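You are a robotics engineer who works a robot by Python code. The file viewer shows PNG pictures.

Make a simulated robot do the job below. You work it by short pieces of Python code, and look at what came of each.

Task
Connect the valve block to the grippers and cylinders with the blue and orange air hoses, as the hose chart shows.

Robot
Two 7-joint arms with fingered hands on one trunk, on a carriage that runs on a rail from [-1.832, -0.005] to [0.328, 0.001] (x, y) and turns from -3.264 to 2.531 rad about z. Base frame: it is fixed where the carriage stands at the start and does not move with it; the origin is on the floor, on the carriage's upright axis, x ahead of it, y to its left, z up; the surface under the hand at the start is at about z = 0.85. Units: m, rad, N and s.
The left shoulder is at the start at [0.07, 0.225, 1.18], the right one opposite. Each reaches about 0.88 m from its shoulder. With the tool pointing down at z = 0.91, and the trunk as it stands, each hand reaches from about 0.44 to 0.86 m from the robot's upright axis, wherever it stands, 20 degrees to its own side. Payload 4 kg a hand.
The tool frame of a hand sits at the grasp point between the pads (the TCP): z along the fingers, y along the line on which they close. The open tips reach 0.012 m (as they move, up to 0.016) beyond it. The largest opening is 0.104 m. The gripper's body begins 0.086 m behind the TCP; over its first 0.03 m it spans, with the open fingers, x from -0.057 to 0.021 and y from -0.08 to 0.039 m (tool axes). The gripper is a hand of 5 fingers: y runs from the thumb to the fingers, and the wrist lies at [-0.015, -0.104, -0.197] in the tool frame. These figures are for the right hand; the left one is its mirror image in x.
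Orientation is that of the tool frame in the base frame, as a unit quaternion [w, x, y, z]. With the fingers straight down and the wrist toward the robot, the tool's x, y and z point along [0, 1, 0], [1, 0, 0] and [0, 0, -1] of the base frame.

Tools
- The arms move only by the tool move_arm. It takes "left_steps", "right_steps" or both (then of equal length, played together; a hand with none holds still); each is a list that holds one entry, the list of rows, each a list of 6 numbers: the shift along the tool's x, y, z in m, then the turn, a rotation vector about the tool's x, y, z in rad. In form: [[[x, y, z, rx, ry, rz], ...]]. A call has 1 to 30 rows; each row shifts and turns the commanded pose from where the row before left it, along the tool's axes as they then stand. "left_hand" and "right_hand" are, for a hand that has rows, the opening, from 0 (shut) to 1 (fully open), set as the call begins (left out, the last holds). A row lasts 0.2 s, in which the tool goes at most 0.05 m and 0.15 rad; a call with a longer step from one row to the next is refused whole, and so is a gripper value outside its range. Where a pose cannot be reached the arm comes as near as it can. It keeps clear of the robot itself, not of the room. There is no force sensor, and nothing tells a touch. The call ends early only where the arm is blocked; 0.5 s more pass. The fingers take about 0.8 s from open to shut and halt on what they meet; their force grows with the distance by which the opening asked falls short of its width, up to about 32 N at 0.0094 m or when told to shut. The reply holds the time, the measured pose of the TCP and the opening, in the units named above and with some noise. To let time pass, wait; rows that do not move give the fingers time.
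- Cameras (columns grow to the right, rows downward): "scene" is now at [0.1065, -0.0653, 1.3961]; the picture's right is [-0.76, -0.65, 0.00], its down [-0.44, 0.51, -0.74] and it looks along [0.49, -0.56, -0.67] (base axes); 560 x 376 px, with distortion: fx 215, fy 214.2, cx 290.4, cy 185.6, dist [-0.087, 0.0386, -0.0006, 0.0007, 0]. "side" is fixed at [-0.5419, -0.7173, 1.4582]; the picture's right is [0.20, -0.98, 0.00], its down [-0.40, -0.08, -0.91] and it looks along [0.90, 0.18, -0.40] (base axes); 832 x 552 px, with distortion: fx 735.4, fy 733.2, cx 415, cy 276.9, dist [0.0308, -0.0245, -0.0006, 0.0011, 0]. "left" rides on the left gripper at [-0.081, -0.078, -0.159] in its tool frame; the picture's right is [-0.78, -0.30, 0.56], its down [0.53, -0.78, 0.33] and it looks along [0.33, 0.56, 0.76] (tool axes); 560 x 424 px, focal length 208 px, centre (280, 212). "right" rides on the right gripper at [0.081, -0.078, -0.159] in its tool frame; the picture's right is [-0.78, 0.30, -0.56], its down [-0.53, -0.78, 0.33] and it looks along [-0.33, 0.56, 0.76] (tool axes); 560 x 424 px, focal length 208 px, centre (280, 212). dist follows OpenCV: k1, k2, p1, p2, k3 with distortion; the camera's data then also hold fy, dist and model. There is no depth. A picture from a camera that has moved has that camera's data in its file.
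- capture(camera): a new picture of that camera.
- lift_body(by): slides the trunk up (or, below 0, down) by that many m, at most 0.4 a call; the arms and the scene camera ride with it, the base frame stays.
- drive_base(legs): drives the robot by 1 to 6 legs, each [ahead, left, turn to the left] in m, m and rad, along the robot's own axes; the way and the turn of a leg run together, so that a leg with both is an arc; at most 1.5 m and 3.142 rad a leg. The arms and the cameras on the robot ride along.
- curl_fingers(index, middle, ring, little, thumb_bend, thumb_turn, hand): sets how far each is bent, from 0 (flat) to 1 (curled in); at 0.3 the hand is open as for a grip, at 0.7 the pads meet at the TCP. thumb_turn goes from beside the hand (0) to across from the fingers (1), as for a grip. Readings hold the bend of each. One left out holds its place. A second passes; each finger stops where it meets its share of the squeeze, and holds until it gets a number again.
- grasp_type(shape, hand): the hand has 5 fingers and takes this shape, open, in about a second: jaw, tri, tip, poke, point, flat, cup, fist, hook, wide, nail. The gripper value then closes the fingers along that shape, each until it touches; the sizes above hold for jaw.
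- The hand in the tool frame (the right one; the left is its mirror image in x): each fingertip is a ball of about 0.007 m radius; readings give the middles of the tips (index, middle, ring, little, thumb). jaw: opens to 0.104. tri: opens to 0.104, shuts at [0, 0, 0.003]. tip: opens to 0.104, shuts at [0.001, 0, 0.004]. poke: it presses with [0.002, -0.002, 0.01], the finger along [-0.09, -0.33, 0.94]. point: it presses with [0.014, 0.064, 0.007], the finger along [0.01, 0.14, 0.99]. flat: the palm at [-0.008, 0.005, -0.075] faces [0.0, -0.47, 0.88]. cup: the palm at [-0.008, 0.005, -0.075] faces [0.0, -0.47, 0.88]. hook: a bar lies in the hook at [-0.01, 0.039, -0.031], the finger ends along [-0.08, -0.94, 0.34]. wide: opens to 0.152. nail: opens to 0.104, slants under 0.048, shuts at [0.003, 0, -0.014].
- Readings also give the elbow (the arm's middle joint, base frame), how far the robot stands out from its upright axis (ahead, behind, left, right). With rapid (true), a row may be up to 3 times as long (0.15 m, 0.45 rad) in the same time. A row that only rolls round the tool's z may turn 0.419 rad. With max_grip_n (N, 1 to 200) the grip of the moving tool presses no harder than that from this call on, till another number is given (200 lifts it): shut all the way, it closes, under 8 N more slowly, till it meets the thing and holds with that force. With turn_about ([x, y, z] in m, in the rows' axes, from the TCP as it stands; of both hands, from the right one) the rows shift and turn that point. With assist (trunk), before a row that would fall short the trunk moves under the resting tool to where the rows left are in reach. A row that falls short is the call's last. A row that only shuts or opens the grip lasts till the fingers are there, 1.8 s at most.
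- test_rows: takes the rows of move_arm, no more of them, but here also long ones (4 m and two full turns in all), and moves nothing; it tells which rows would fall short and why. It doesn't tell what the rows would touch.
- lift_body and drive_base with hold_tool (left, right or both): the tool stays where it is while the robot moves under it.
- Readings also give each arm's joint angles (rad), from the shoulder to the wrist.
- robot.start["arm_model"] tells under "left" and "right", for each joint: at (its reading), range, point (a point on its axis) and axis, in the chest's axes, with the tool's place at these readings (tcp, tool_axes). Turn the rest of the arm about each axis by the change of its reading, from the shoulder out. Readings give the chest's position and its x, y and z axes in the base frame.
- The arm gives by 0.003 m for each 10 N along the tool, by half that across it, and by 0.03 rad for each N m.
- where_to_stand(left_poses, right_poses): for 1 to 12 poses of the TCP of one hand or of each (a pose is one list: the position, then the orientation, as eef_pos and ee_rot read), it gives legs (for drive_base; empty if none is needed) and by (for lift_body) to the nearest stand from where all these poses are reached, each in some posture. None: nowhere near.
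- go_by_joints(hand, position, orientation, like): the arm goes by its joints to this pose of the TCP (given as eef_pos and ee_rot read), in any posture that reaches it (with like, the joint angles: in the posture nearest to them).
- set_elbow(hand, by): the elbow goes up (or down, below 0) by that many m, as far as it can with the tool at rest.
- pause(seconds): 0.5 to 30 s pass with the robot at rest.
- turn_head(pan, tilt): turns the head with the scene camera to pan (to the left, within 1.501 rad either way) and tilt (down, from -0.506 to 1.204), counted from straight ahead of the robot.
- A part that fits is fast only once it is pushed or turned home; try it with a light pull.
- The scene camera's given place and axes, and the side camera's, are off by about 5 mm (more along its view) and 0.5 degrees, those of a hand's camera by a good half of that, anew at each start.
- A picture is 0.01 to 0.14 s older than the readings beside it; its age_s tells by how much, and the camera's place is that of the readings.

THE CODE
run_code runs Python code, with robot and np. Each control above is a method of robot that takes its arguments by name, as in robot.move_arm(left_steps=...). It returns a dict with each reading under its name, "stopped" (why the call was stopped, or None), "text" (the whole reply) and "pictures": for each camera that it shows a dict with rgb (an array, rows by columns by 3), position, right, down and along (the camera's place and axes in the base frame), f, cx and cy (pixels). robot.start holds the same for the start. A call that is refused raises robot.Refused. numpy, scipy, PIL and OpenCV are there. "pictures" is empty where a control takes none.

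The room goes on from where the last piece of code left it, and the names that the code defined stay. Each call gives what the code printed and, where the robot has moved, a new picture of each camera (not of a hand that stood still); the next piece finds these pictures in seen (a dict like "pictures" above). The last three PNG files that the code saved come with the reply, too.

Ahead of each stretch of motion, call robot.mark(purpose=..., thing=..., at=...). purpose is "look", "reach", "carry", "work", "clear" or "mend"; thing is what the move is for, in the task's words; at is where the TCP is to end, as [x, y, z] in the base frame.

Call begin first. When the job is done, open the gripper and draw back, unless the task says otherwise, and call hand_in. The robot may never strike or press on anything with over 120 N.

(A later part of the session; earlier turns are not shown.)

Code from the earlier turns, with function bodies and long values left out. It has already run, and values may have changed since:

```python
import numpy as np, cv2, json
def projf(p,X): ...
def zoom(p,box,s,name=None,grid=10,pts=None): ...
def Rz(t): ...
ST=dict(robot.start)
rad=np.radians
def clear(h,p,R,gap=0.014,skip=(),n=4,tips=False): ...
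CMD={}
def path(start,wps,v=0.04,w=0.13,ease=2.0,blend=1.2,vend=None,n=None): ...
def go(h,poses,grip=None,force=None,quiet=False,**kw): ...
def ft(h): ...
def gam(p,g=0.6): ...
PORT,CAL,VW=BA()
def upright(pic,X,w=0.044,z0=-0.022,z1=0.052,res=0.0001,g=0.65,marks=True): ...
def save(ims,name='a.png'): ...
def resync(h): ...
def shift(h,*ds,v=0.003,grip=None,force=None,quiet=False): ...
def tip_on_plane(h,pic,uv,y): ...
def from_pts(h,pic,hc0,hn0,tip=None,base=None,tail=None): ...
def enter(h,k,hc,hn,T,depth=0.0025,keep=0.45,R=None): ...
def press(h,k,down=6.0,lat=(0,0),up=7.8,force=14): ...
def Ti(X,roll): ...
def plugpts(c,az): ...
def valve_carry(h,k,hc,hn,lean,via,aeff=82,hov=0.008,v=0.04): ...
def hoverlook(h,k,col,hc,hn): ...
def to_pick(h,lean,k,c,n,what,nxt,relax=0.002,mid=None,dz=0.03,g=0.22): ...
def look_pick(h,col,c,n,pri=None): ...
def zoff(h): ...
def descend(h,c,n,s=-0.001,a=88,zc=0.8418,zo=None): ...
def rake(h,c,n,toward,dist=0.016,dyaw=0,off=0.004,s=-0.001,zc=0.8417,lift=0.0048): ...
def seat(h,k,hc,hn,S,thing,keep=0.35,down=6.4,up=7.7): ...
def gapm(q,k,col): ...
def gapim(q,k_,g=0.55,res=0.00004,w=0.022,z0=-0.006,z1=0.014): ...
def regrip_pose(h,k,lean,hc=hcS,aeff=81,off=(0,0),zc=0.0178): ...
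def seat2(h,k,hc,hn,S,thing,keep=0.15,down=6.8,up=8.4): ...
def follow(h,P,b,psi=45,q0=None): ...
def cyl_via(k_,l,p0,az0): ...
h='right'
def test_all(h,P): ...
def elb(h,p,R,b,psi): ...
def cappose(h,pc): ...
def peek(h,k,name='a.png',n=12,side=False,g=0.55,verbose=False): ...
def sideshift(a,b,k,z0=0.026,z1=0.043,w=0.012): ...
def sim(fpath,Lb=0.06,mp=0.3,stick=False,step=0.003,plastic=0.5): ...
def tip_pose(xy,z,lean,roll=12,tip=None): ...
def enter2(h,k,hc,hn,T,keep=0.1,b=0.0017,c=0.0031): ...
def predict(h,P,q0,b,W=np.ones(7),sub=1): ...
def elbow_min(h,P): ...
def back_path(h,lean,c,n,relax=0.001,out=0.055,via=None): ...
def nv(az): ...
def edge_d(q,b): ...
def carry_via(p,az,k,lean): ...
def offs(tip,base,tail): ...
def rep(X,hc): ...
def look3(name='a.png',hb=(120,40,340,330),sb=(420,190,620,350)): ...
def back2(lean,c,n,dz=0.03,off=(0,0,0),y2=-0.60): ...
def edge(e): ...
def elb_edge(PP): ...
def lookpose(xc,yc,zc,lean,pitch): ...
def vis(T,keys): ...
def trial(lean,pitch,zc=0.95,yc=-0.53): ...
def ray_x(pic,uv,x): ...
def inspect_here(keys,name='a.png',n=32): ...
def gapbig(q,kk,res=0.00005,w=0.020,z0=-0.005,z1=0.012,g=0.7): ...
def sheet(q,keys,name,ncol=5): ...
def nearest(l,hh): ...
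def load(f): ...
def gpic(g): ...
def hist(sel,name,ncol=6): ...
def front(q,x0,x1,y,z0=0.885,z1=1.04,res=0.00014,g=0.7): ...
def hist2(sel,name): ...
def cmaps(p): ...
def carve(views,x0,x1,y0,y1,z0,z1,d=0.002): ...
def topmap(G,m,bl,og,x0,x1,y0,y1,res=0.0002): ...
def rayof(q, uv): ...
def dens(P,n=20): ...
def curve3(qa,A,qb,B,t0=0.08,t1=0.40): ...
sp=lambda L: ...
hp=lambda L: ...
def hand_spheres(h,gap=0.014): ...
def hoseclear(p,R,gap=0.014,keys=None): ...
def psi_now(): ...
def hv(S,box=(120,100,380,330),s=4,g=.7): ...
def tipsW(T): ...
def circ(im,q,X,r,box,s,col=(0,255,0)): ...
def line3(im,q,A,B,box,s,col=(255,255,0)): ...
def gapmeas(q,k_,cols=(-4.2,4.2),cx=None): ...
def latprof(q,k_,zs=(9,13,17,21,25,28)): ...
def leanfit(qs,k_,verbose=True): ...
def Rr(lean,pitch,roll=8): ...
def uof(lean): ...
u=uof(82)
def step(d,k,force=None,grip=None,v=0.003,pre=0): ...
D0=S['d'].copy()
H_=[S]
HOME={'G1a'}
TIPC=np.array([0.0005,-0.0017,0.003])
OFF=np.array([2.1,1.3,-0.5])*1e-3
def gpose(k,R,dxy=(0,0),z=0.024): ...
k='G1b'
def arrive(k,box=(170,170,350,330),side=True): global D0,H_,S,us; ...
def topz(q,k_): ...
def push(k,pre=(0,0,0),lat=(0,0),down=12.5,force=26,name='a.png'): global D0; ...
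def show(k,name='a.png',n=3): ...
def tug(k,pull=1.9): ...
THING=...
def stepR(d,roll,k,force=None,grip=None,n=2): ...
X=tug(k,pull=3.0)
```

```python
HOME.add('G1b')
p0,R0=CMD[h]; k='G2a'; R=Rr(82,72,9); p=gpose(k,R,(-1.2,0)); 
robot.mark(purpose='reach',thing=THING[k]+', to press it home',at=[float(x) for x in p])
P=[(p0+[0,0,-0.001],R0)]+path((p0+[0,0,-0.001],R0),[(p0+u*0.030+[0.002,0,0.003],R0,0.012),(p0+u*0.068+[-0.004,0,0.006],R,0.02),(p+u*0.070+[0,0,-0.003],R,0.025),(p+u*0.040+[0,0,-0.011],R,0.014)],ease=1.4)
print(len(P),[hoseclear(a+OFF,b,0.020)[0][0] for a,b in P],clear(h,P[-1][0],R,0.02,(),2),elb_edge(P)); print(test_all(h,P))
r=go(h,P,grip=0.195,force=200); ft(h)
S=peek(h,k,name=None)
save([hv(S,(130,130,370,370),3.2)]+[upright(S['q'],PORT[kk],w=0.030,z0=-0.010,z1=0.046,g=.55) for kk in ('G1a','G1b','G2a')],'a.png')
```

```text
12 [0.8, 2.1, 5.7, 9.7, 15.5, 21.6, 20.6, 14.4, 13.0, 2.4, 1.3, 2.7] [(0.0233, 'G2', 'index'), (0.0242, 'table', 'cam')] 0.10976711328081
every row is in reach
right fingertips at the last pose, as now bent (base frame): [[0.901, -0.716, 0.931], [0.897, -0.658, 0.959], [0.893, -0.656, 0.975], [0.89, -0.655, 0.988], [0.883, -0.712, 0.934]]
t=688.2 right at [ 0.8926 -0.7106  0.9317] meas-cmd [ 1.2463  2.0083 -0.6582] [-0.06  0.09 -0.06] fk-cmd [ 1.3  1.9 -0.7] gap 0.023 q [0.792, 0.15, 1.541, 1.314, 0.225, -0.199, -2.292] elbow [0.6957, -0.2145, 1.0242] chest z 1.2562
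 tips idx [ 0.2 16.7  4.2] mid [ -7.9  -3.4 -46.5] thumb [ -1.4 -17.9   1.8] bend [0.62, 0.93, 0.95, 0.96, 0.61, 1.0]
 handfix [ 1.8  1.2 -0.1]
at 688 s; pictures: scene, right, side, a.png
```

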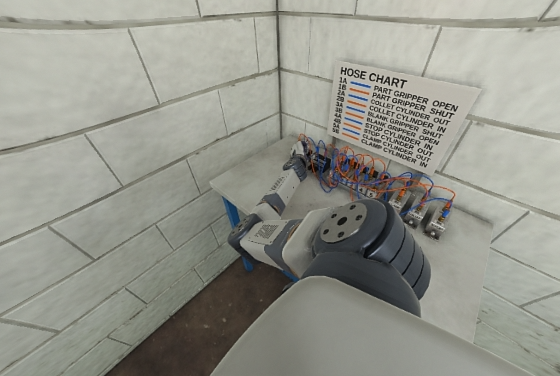

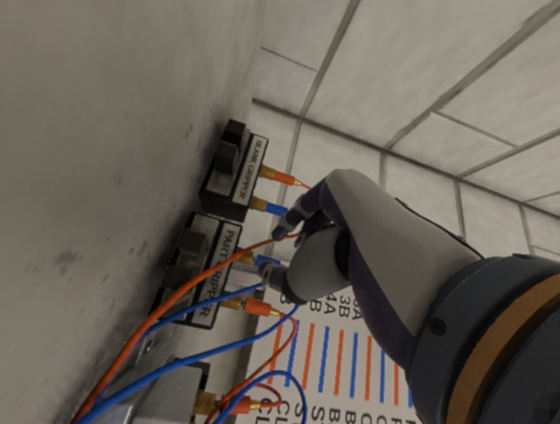

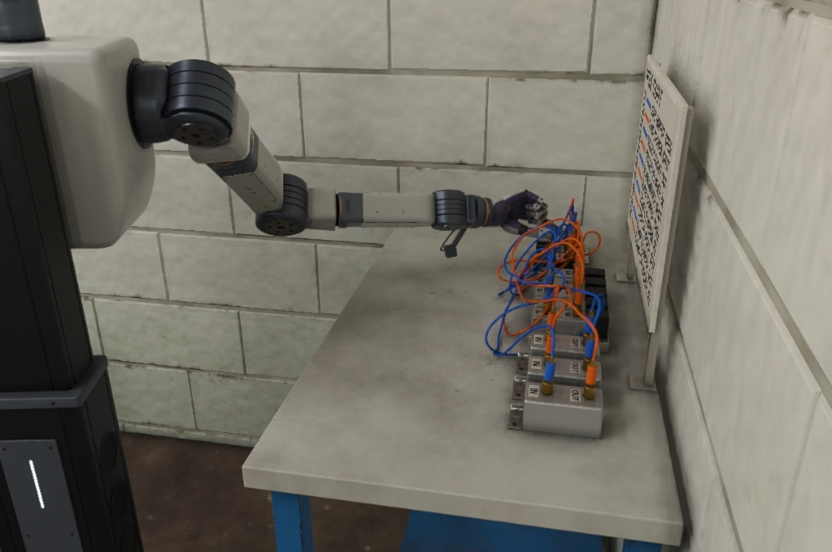

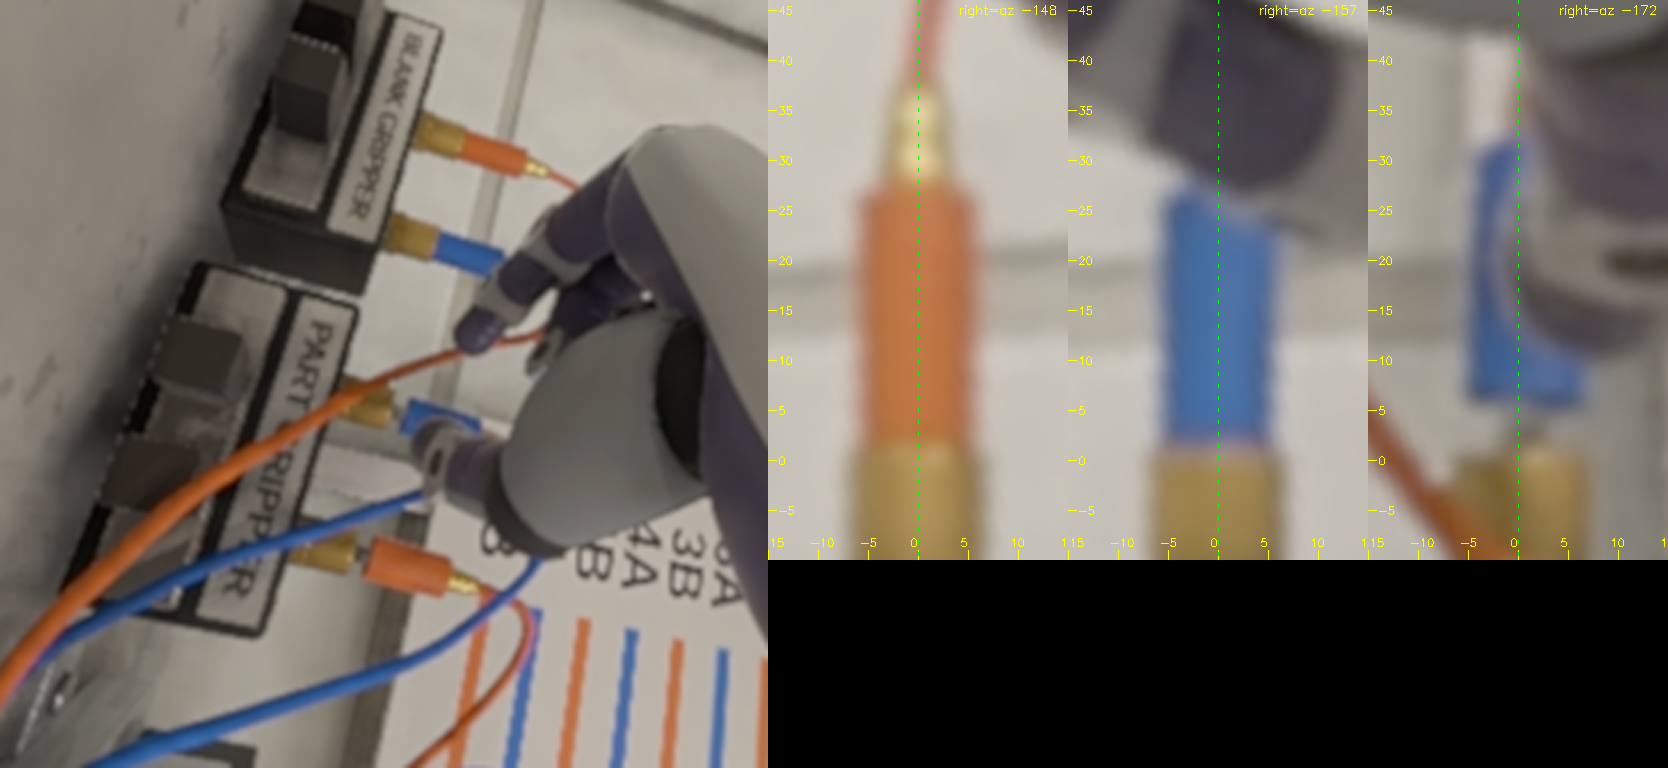

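```python
P=path(CMD[h],[(p+u*0.010+[0,0,-0.011],R,0.011),(p,R,0.006)],ease=1.4)
r=go(h,P); ft(h); S=arrive(k)
```

```text
t=690.0 right at [ 0.8875 -0.7491  0.9425] meas-cmd [ 1.7133  3.119  -0.8582] [ 0.09 -0.01  0.11] fk-cmd [1.7 2.5 0.9] gap 0.0203 q [0.787, 0.257, 1.539, 1.236, 0.213, -0.225, -2.269] elbow [0.6963, -0.2543, 1.029] chest z 1.2562
 tips idx [ 0.2 16.7  4.2] mid [ -7.9  -3.4 -46.5] thumb [ -0.4 -17.3   3.2] bend [0.62, 0.93, 0.95, 0.96, 0.63, 1.0]
 handfix [ 1.9  2.7 -0.5]
 tips [[16.2, -3.3, 26.6], [-16.8, 3.8, 22.4]] centre [-0.3  0.3 24.5] gap (5.08, array([5.29, 0.21]), np.float64(2.2))
at 690 s; pictures: scene, right, side, a.png
```

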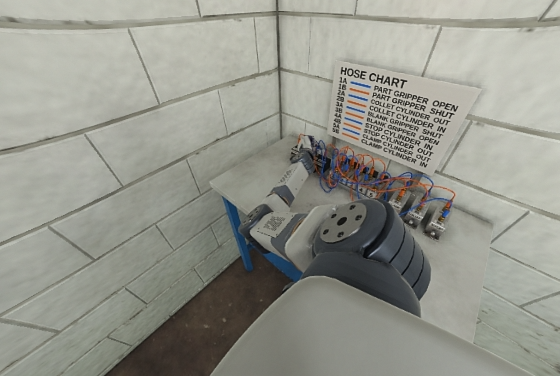

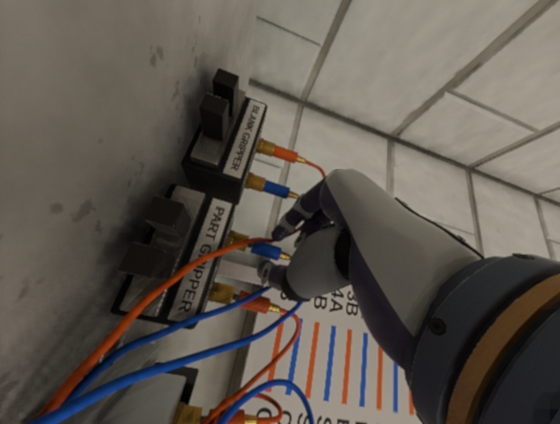

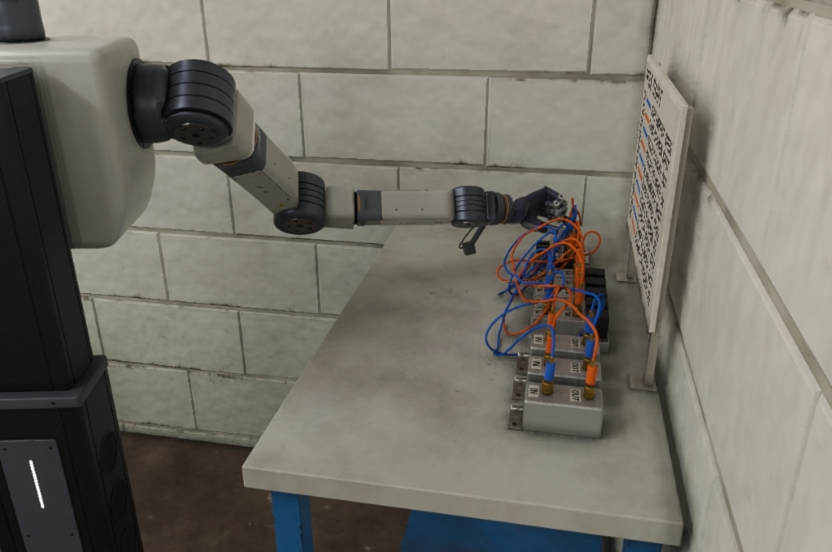

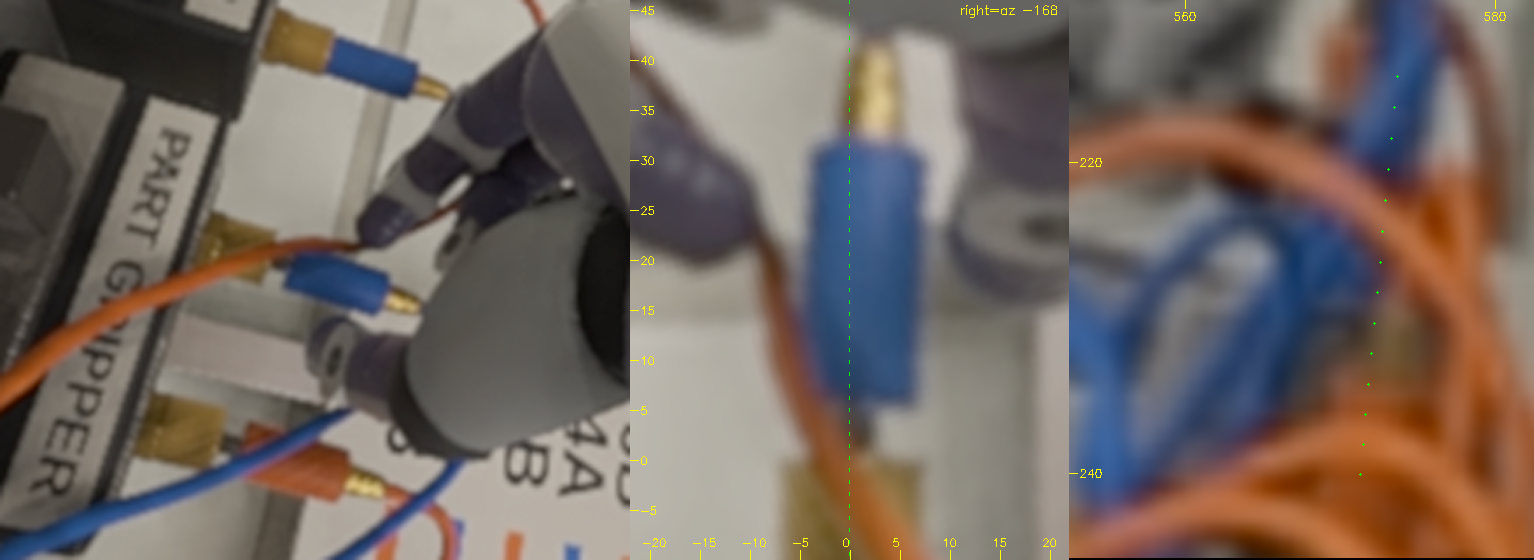

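```python
robot.mark(purpose='mend',thing='orange hose caught on the fingertip: let it slip off',at=[float(x) for x in CMD[h][0]])
p,R=CMD[h]
r=go(h,path(CMD[h],[(p+[0.002,-0.002,-0.015],R)],v=0.006,ease=1),grip=0.26); ft(h); S=arrive(k)
```

```text
t=691.3 right at [ 0.889  -0.7523  0.9283] meas-cmd [ 1.2133  1.919  -0.0582] [-0.06  0.09 -0.06] fk-cmd [2.3 2.1 0.2] gap 0.0257 q [0.747, 0.274, 1.52, 1.176, 0.243, -0.18, -2.25] elbow [0.6874, -0.2598, 1.0218] chest z 1.2562
 tips idx [ 0.2 20.3  4. ] mid [ -7.9  -3.4 -46.5] thumb [ -0.6 -20.6   3.1] bend [0.58, 0.93, 0.95, 0.96, 0.61, 1.0]
 handfix [ 1.4  1.7 -0.4]
 tips [[21.2, -6.7, 12.3], [-18.5, 1.5, 7.3]] centre [ 1.4 -2.6  9.8] gap (6.14, array([6.55, 0.41]), np.float64(1.5))
at 691 s; pictures: scene, right, side, a.png
```

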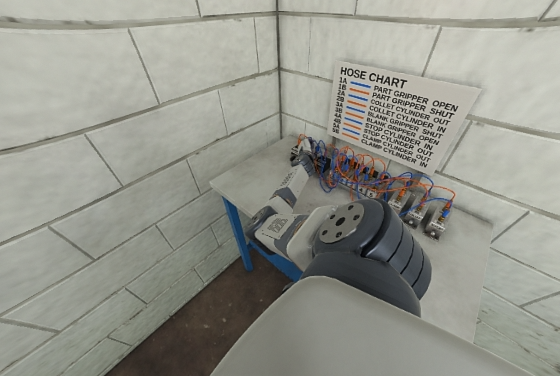

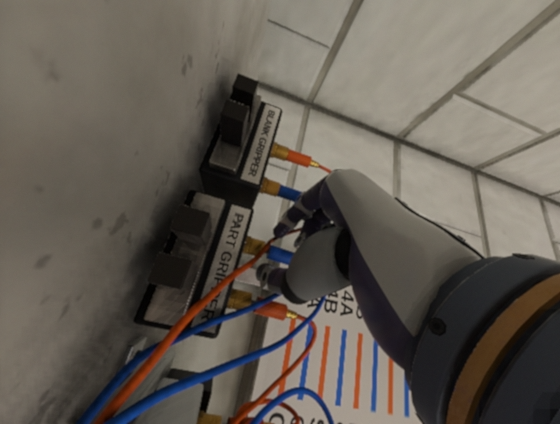

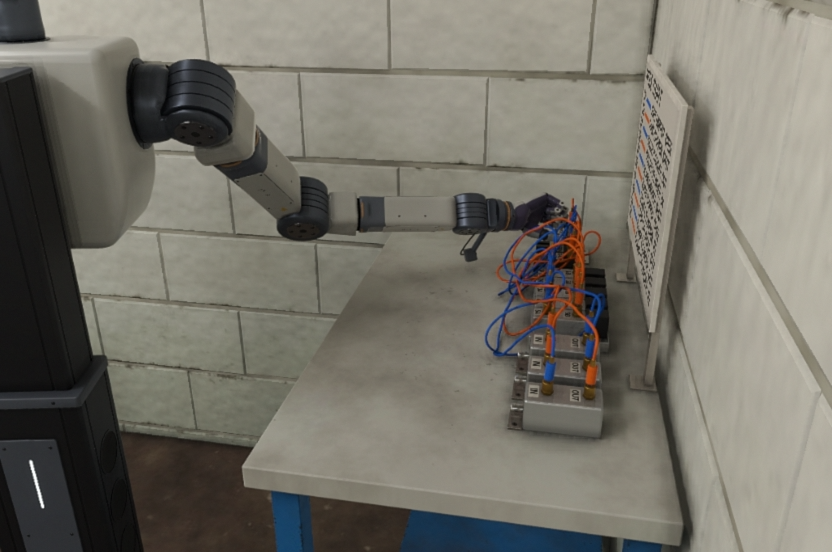

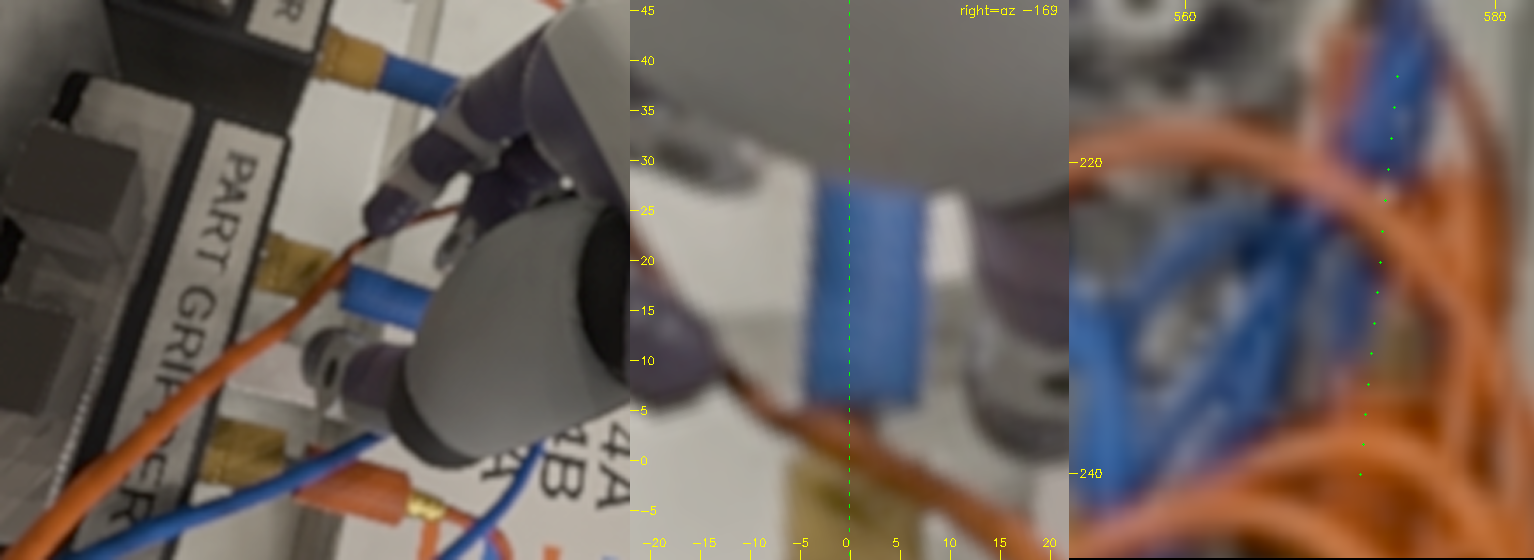

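```python
pg=gpose(k,R,(-1.4,0.3)); robot.mark(purpose='mend',thing='orange hose caught on the fingertip: leave it behind',at=[float(x) for x in pg+u*0.033+[0,0,0.021]])
P=path(CMD[h],[(pg+u*0.020+[0,0,-0.008],R,0.010),(pg+u*0.039+[0,0,0.003],R,0.010),(pg+u*0.036+[-0.002,0,0.022],R,0.010)],ease=1.2)
r=go(h,P,grip=0.195); S=peek(h,k,name=None)
us=projf(S['side'],PORT[k])[0]
save([hv(S,(130,150,370,370),3.6),zoom(gam(S['side'],.7),(us[0]-55,us[1]-50,us[0]+20,us[1]+25),9,pts=[us])],'a.png')
```

```text
t=693.5 right at [ 0.889  -0.7149  0.965 ] meas-cmd [ 0.403   1.3693 -0.3582] [0.04 0.07 0.06] fk-cmd [ 1.4  2.4 -0.1] gap 0.0193 q [0.878, 0.147, 1.571, 1.395, 0.168, -0.281, -2.327] elbow [0.7161, -0.2066, 1.0431] chest z 1.2562
 handfix [ 1.5  1.9 -0.5]
at 693 s; pictures: scene, right, side, a.png
```

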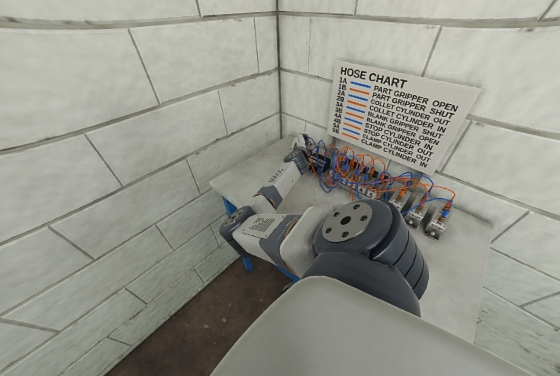

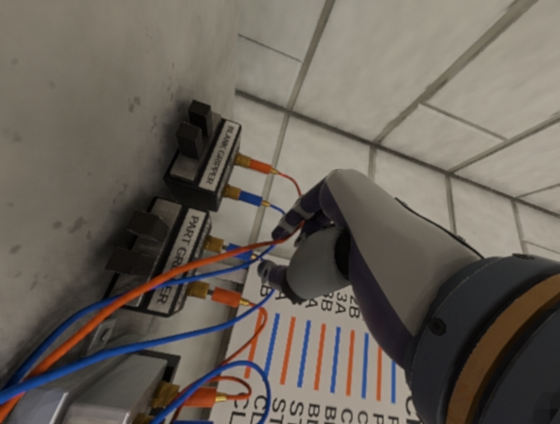

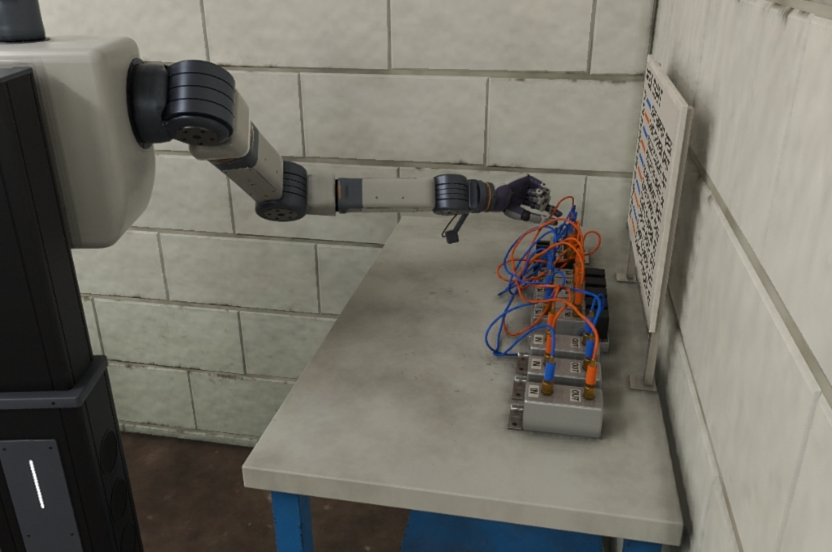

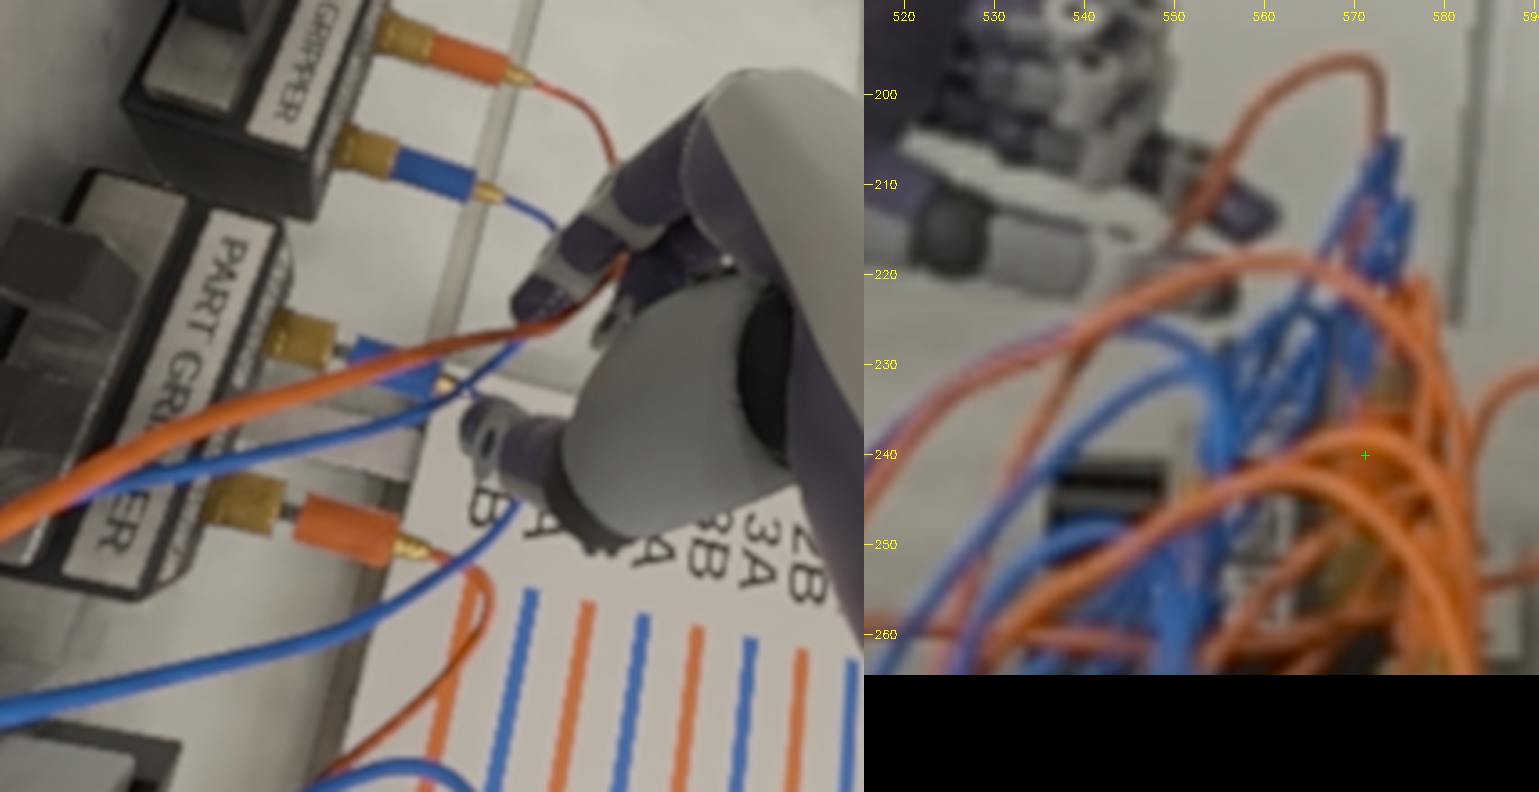

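```python
robot.mark(purpose='reach',thing=THING[k]+', to press it home',at=[float(x) for x in pg])
P=path(CMD[h],[(pg+u*0.033+[0,0,-0.010],R,0.012),(pg+u*0.010+[0,0,-0.011],R,0.011),(pg+[-0.0006,-0.001,0],R,0.006)],ease=1.2)
r=go(h,P); ft(h); S=arrive(k)
```

```text
t=695.7 right at [ 0.8865 -0.7531  0.9427] meas-cmd [ 1.5133 -0.181  -0.6582] [-0.06  0.09 -0.06] fk-cmd [ 1.9  1.5 -0.6] gap 0.0196 q [0.785, 0.262, 1.541, 1.23, 0.216, -0.227, -2.272] elbow [0.696, -0.251, 1.0263] chest z 1.2562
 tips idx [-0.2 17.1  4.1] mid [ -7.9  -3.4 -46.5] thumb [ -0.5 -17.7   2.7] bend [0.61, 0.93, 0.95, 0.96, 0.62, 1.0]
 handfix [ 1.8  0.7 -0.6]
 tips [[15.6, -6.0, 27.0], [-18.0, 1.7, 22.6]] centre [-1.2 -2.2 24.8] gap (5.43, array([6.43, 1.  ]), np.float64(1.7))
at 696 s; pictures: scene, right, side, a.png
```

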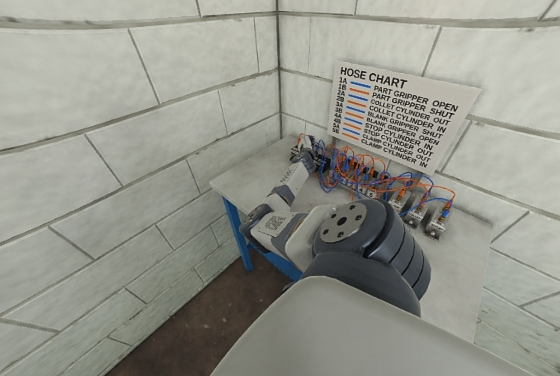

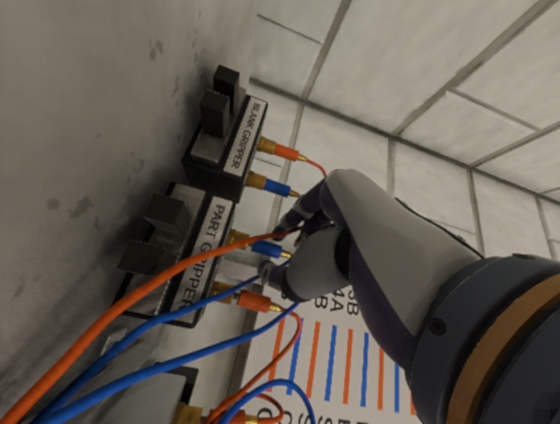

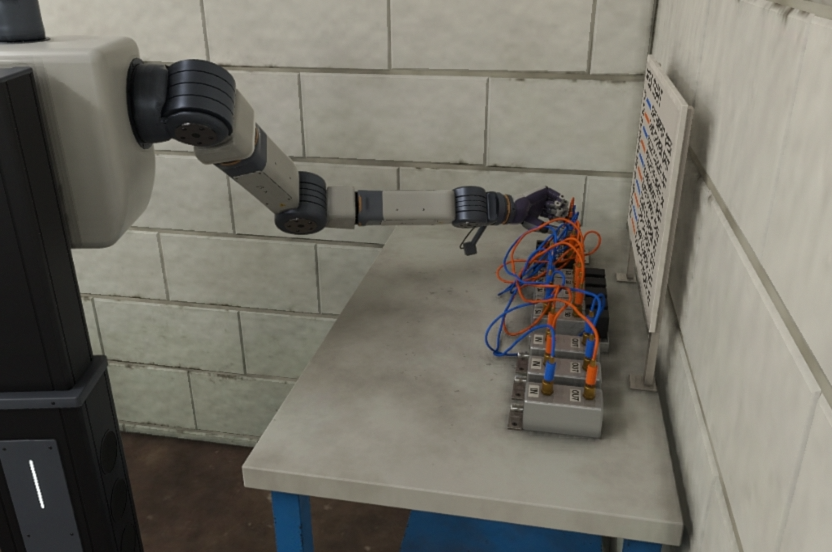

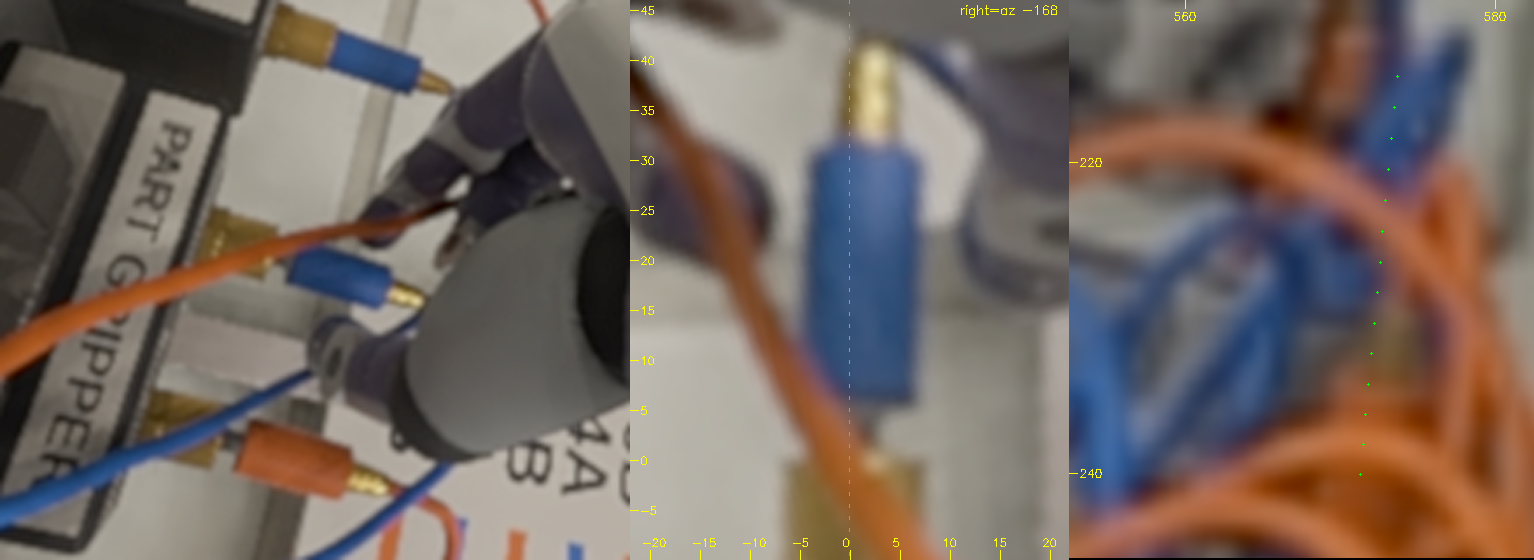

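```python
X=push(k,pre=(-0.3,1.6,0),lat=(0.5,-2.0),down=12.5)
```

```text
tips idx [ 0.9 10.9  3.2] mid [ -8.   -3.1 -54.5] thumb [  0.1 -12.5   3.4] bend [0.67, 0.98, 1.0, 1.0, 0.67, 1.0]
 handfix [3.2 2.7 7.6]
  t 699.8 give [1.5 2.  8.2] tips [[11.6, -2.1, 21.0], [-9.9, 0.8, 23.7]] gap (7.7, array([ 7.65, -0.05]), np.float64(3.3))
 tips idx [ 0.9 10.9  3.2] mid [ -7.2  -1.9 -58. ] thumb [ -5.  -10.1   2.5] bend [0.66, 1.0, 1.0, 1.0, 0.67, 1.0]
at 700 s; pictures: scene, right, side, a.png
```

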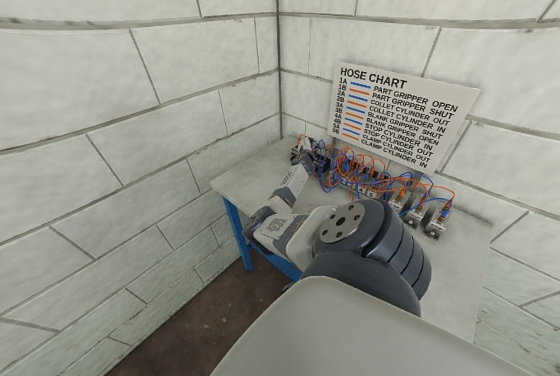

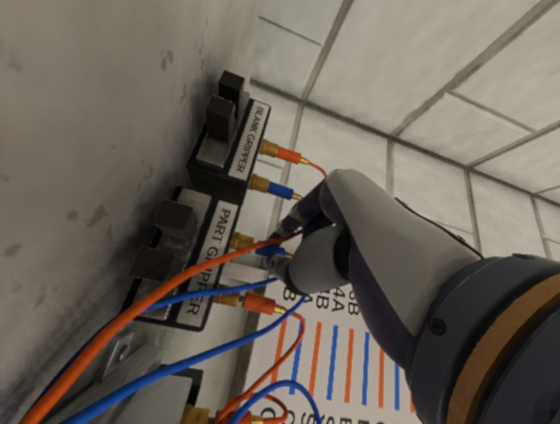

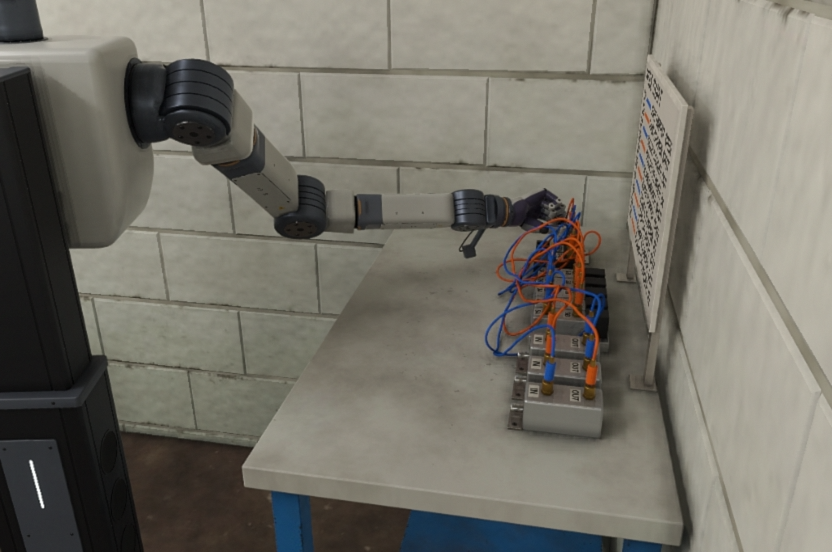

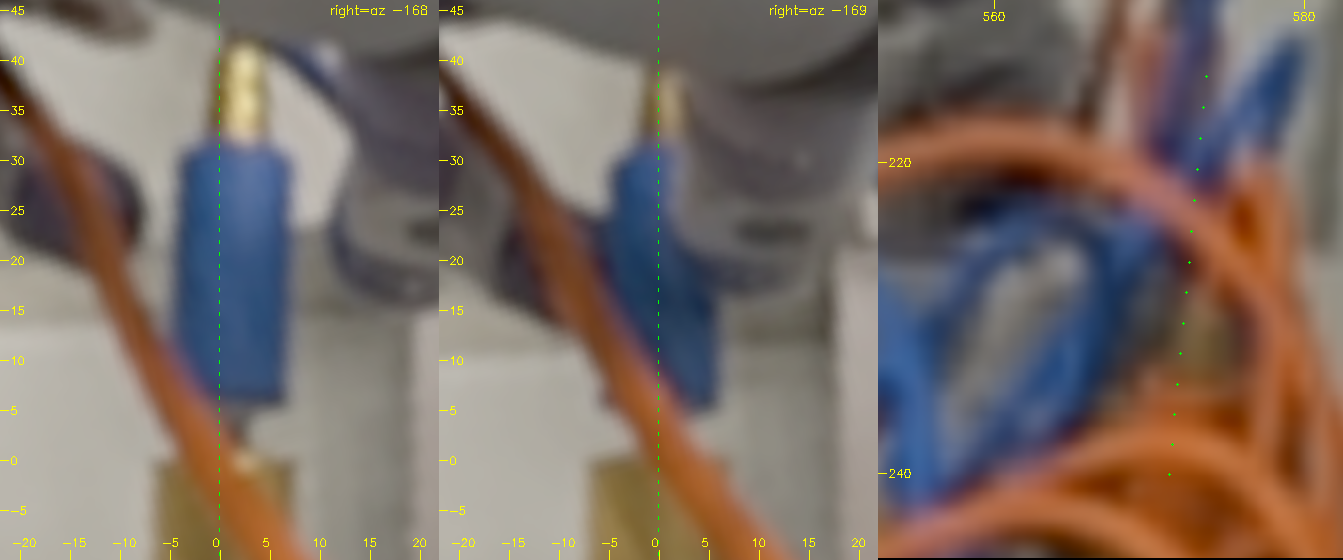

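```python
X=step((0,2.6,-1.0),k,v=0.0015,force=28,grip=0); ft(h); show(k)
```

```text
handfix [3.4 1.2 7.1]
  t 700.4 give [1.7 0.5 7.7] tips [[12.0, -2.6, 19.4], [-7.9, 2.2, 24.3]] gap (7.39, array([ 7.04, -0.35]), np.float64(2.2))
 tips idx [ 0.6 11.3  4.7] mid [ -7.2  -1.9 -58. ] thumb [-6.6 -8.2  1.3] bend [0.65, 1.0, 1.0, 1.0, 0.68, 1.0]
at 700 s; pictures: scene, side, a.png
```

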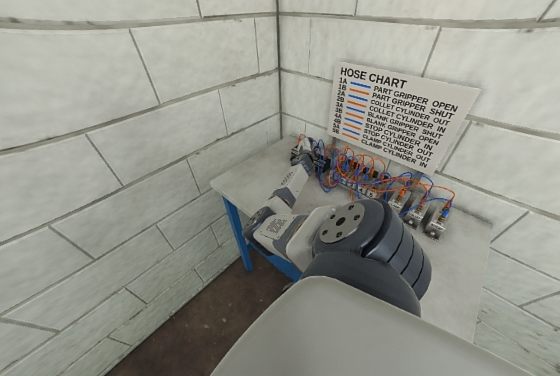

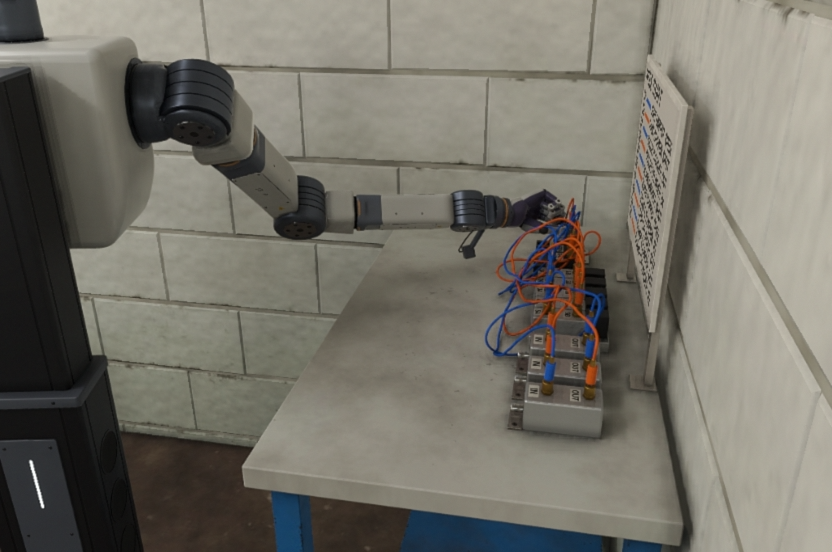

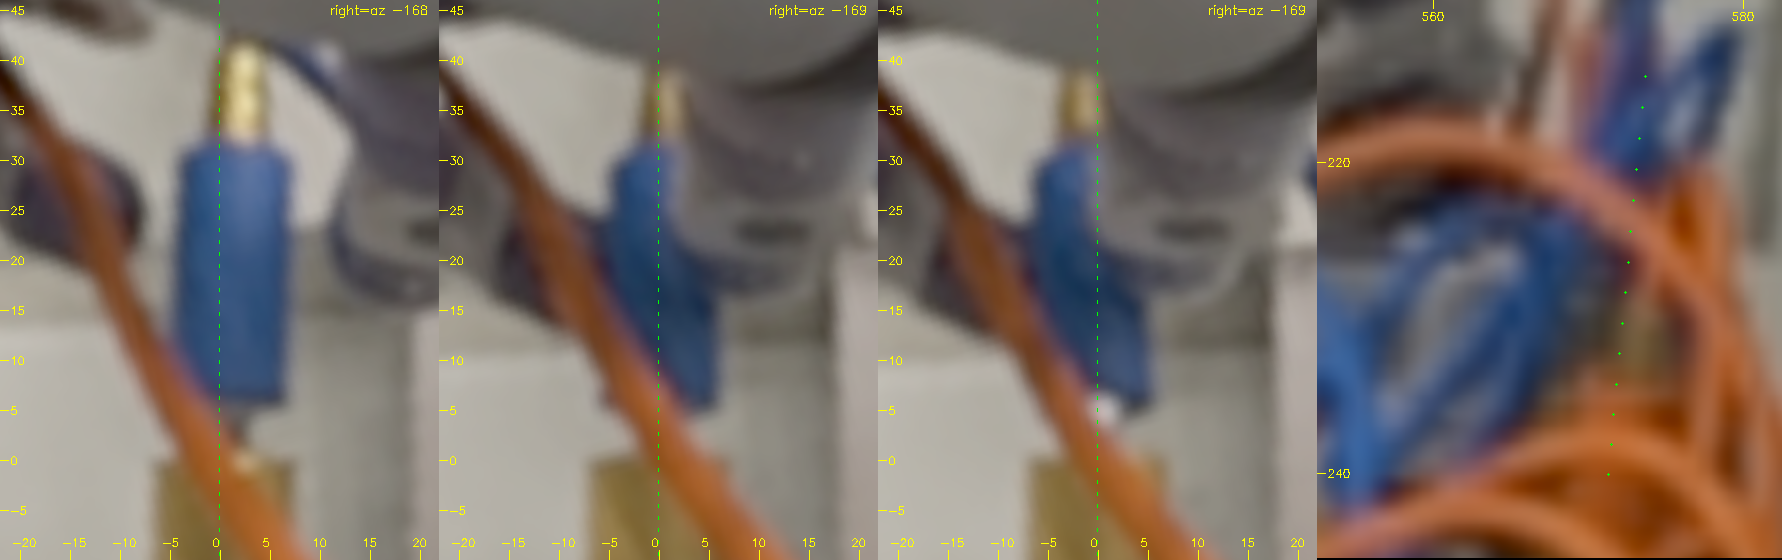

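```python
pg=gpose(k,R,(-0.6,-4.6)); robot.mark(purpose='mend',thing=THING[k]+': take a deeper hold',at=[float(x) for x in pg])
r=shift(h,(1.0,-1.0,8.0),v=0.005,quiet=True)
r=go(h,[CMD[h]]+path(CMD[h],[(pg,R)],v=0.004,ease=1),grip=0.19,force=200); ft(h); S=arrive(k)
```

```text
t=702.9 right at [ 0.8872 -0.7563  0.9415] meas-cmd [ 0.8133  0.519  -1.8582] [-0.06  0.09 -0.06] fk-cmd [ 0.2 -1.2 -1.2] gap 0.0224 q [0.778, 0.278, 1.534, 1.208, 0.209, -0.218, -2.255] elbow [0.6956, -0.2568, 1.0279] chest z 1.2558
 tips idx [ 0.1 18.1  3.7] mid [ -9.1  -4.2 -47.5] thumb [  0.1 -17.8   2.8] bend [0.62, 0.93, 0.95, 0.96, 0.62, 1.0]
 (pose from capture) [ 1.5  2.4 -0.5]
 handfix [ 1.9  0.3 -1.4]
 tips [[18.3, -10.0, 26.2], [-16.5, -2.5, 21.1]] centre [ 0.9 -6.3 23.6] gap (6.71, array([ 6.  , -0.71]), np.float64(2.1))
at 703 s; pictures: scene, right, side, a.png
```

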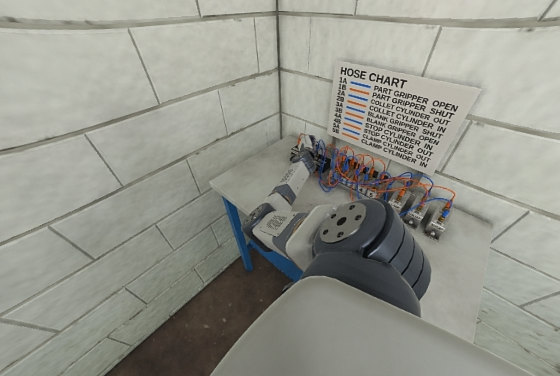

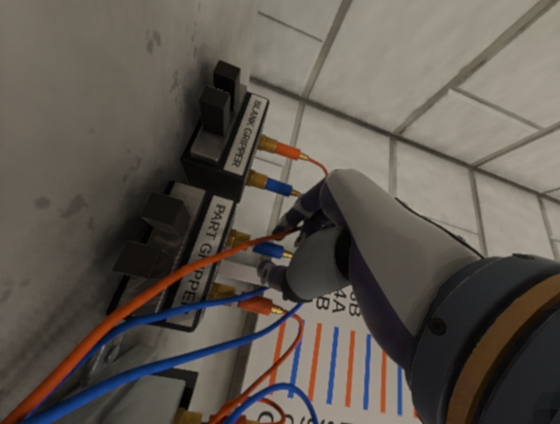

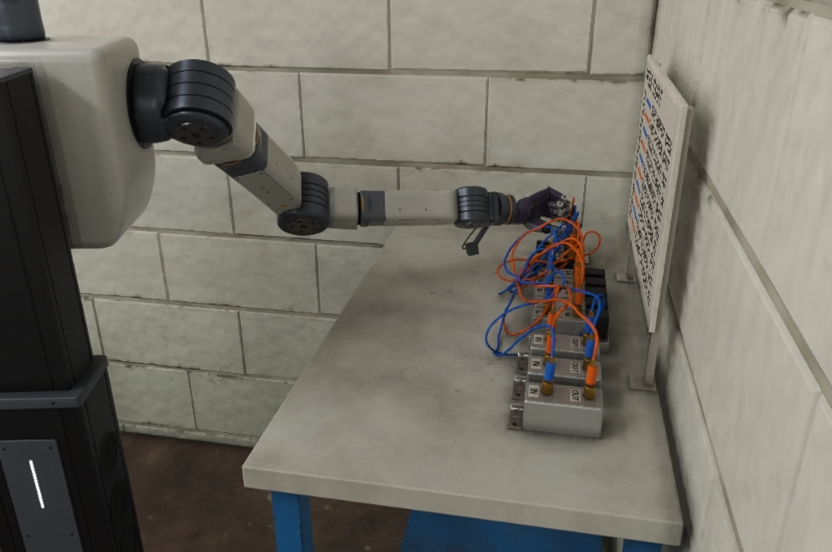

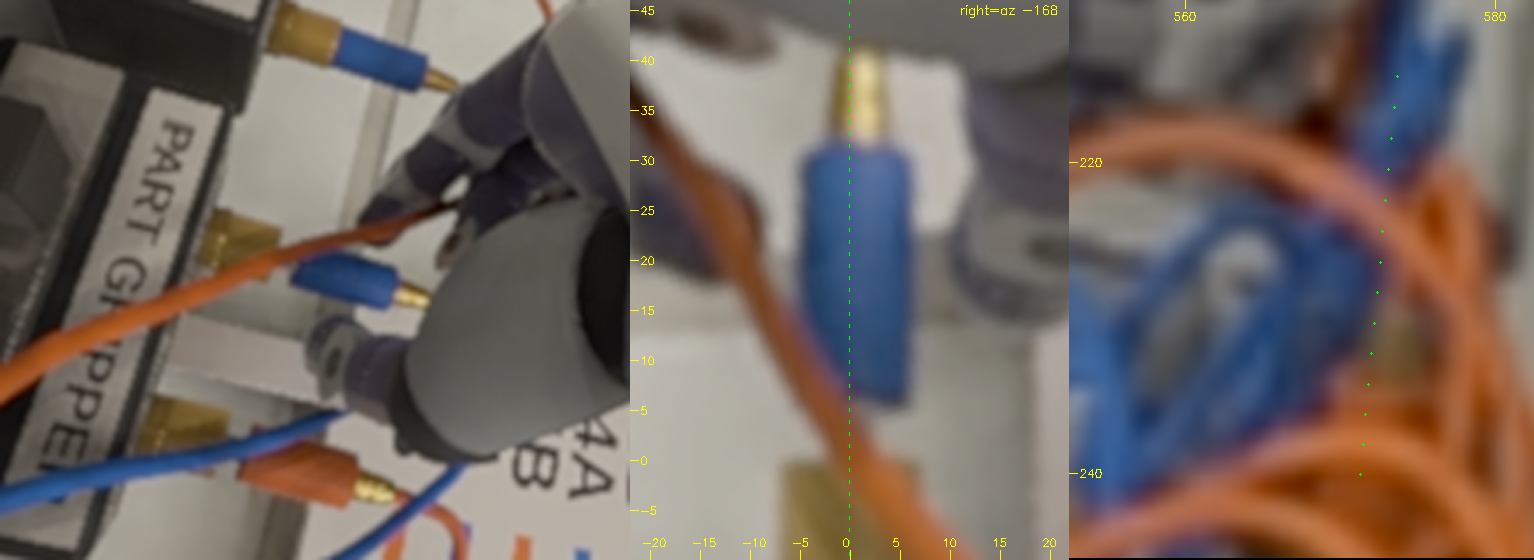

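```python
D0=np.array([1.8,1.2,-0.8])
X=push(k,pre=(-1.0,1.0,0),lat=(0.2,0.8),down=7.0,force=22)
```

```text
tips idx [0.9 9.  3.2] mid [ -8.4  -3.2 -53.3] thumb [ -0.2 -11.5   3.5] bend [0.69, 0.97, 0.99, 1.0, 0.67, 1.0]
 handfix [-0.3 -2.3  4.1]
  t 706.2 give [-2.1 -3.5  4.9] tips [[3.7, -6.3, 21.2], [-6.4, -4.1, 24.0]] gap (6.16, array([6.6 , 0.44]), np.float64(-4.1))
 tips idx [2.4 5.6 2.1] mid [ -9.2  -2.6 -58.3] thumb [-1.6 -4.3  0.5] bend [0.71, 1.0, 1.0, 1.0, 0.69, 1.0]
at 706 s; pictures: scene, right, side, a.png
```

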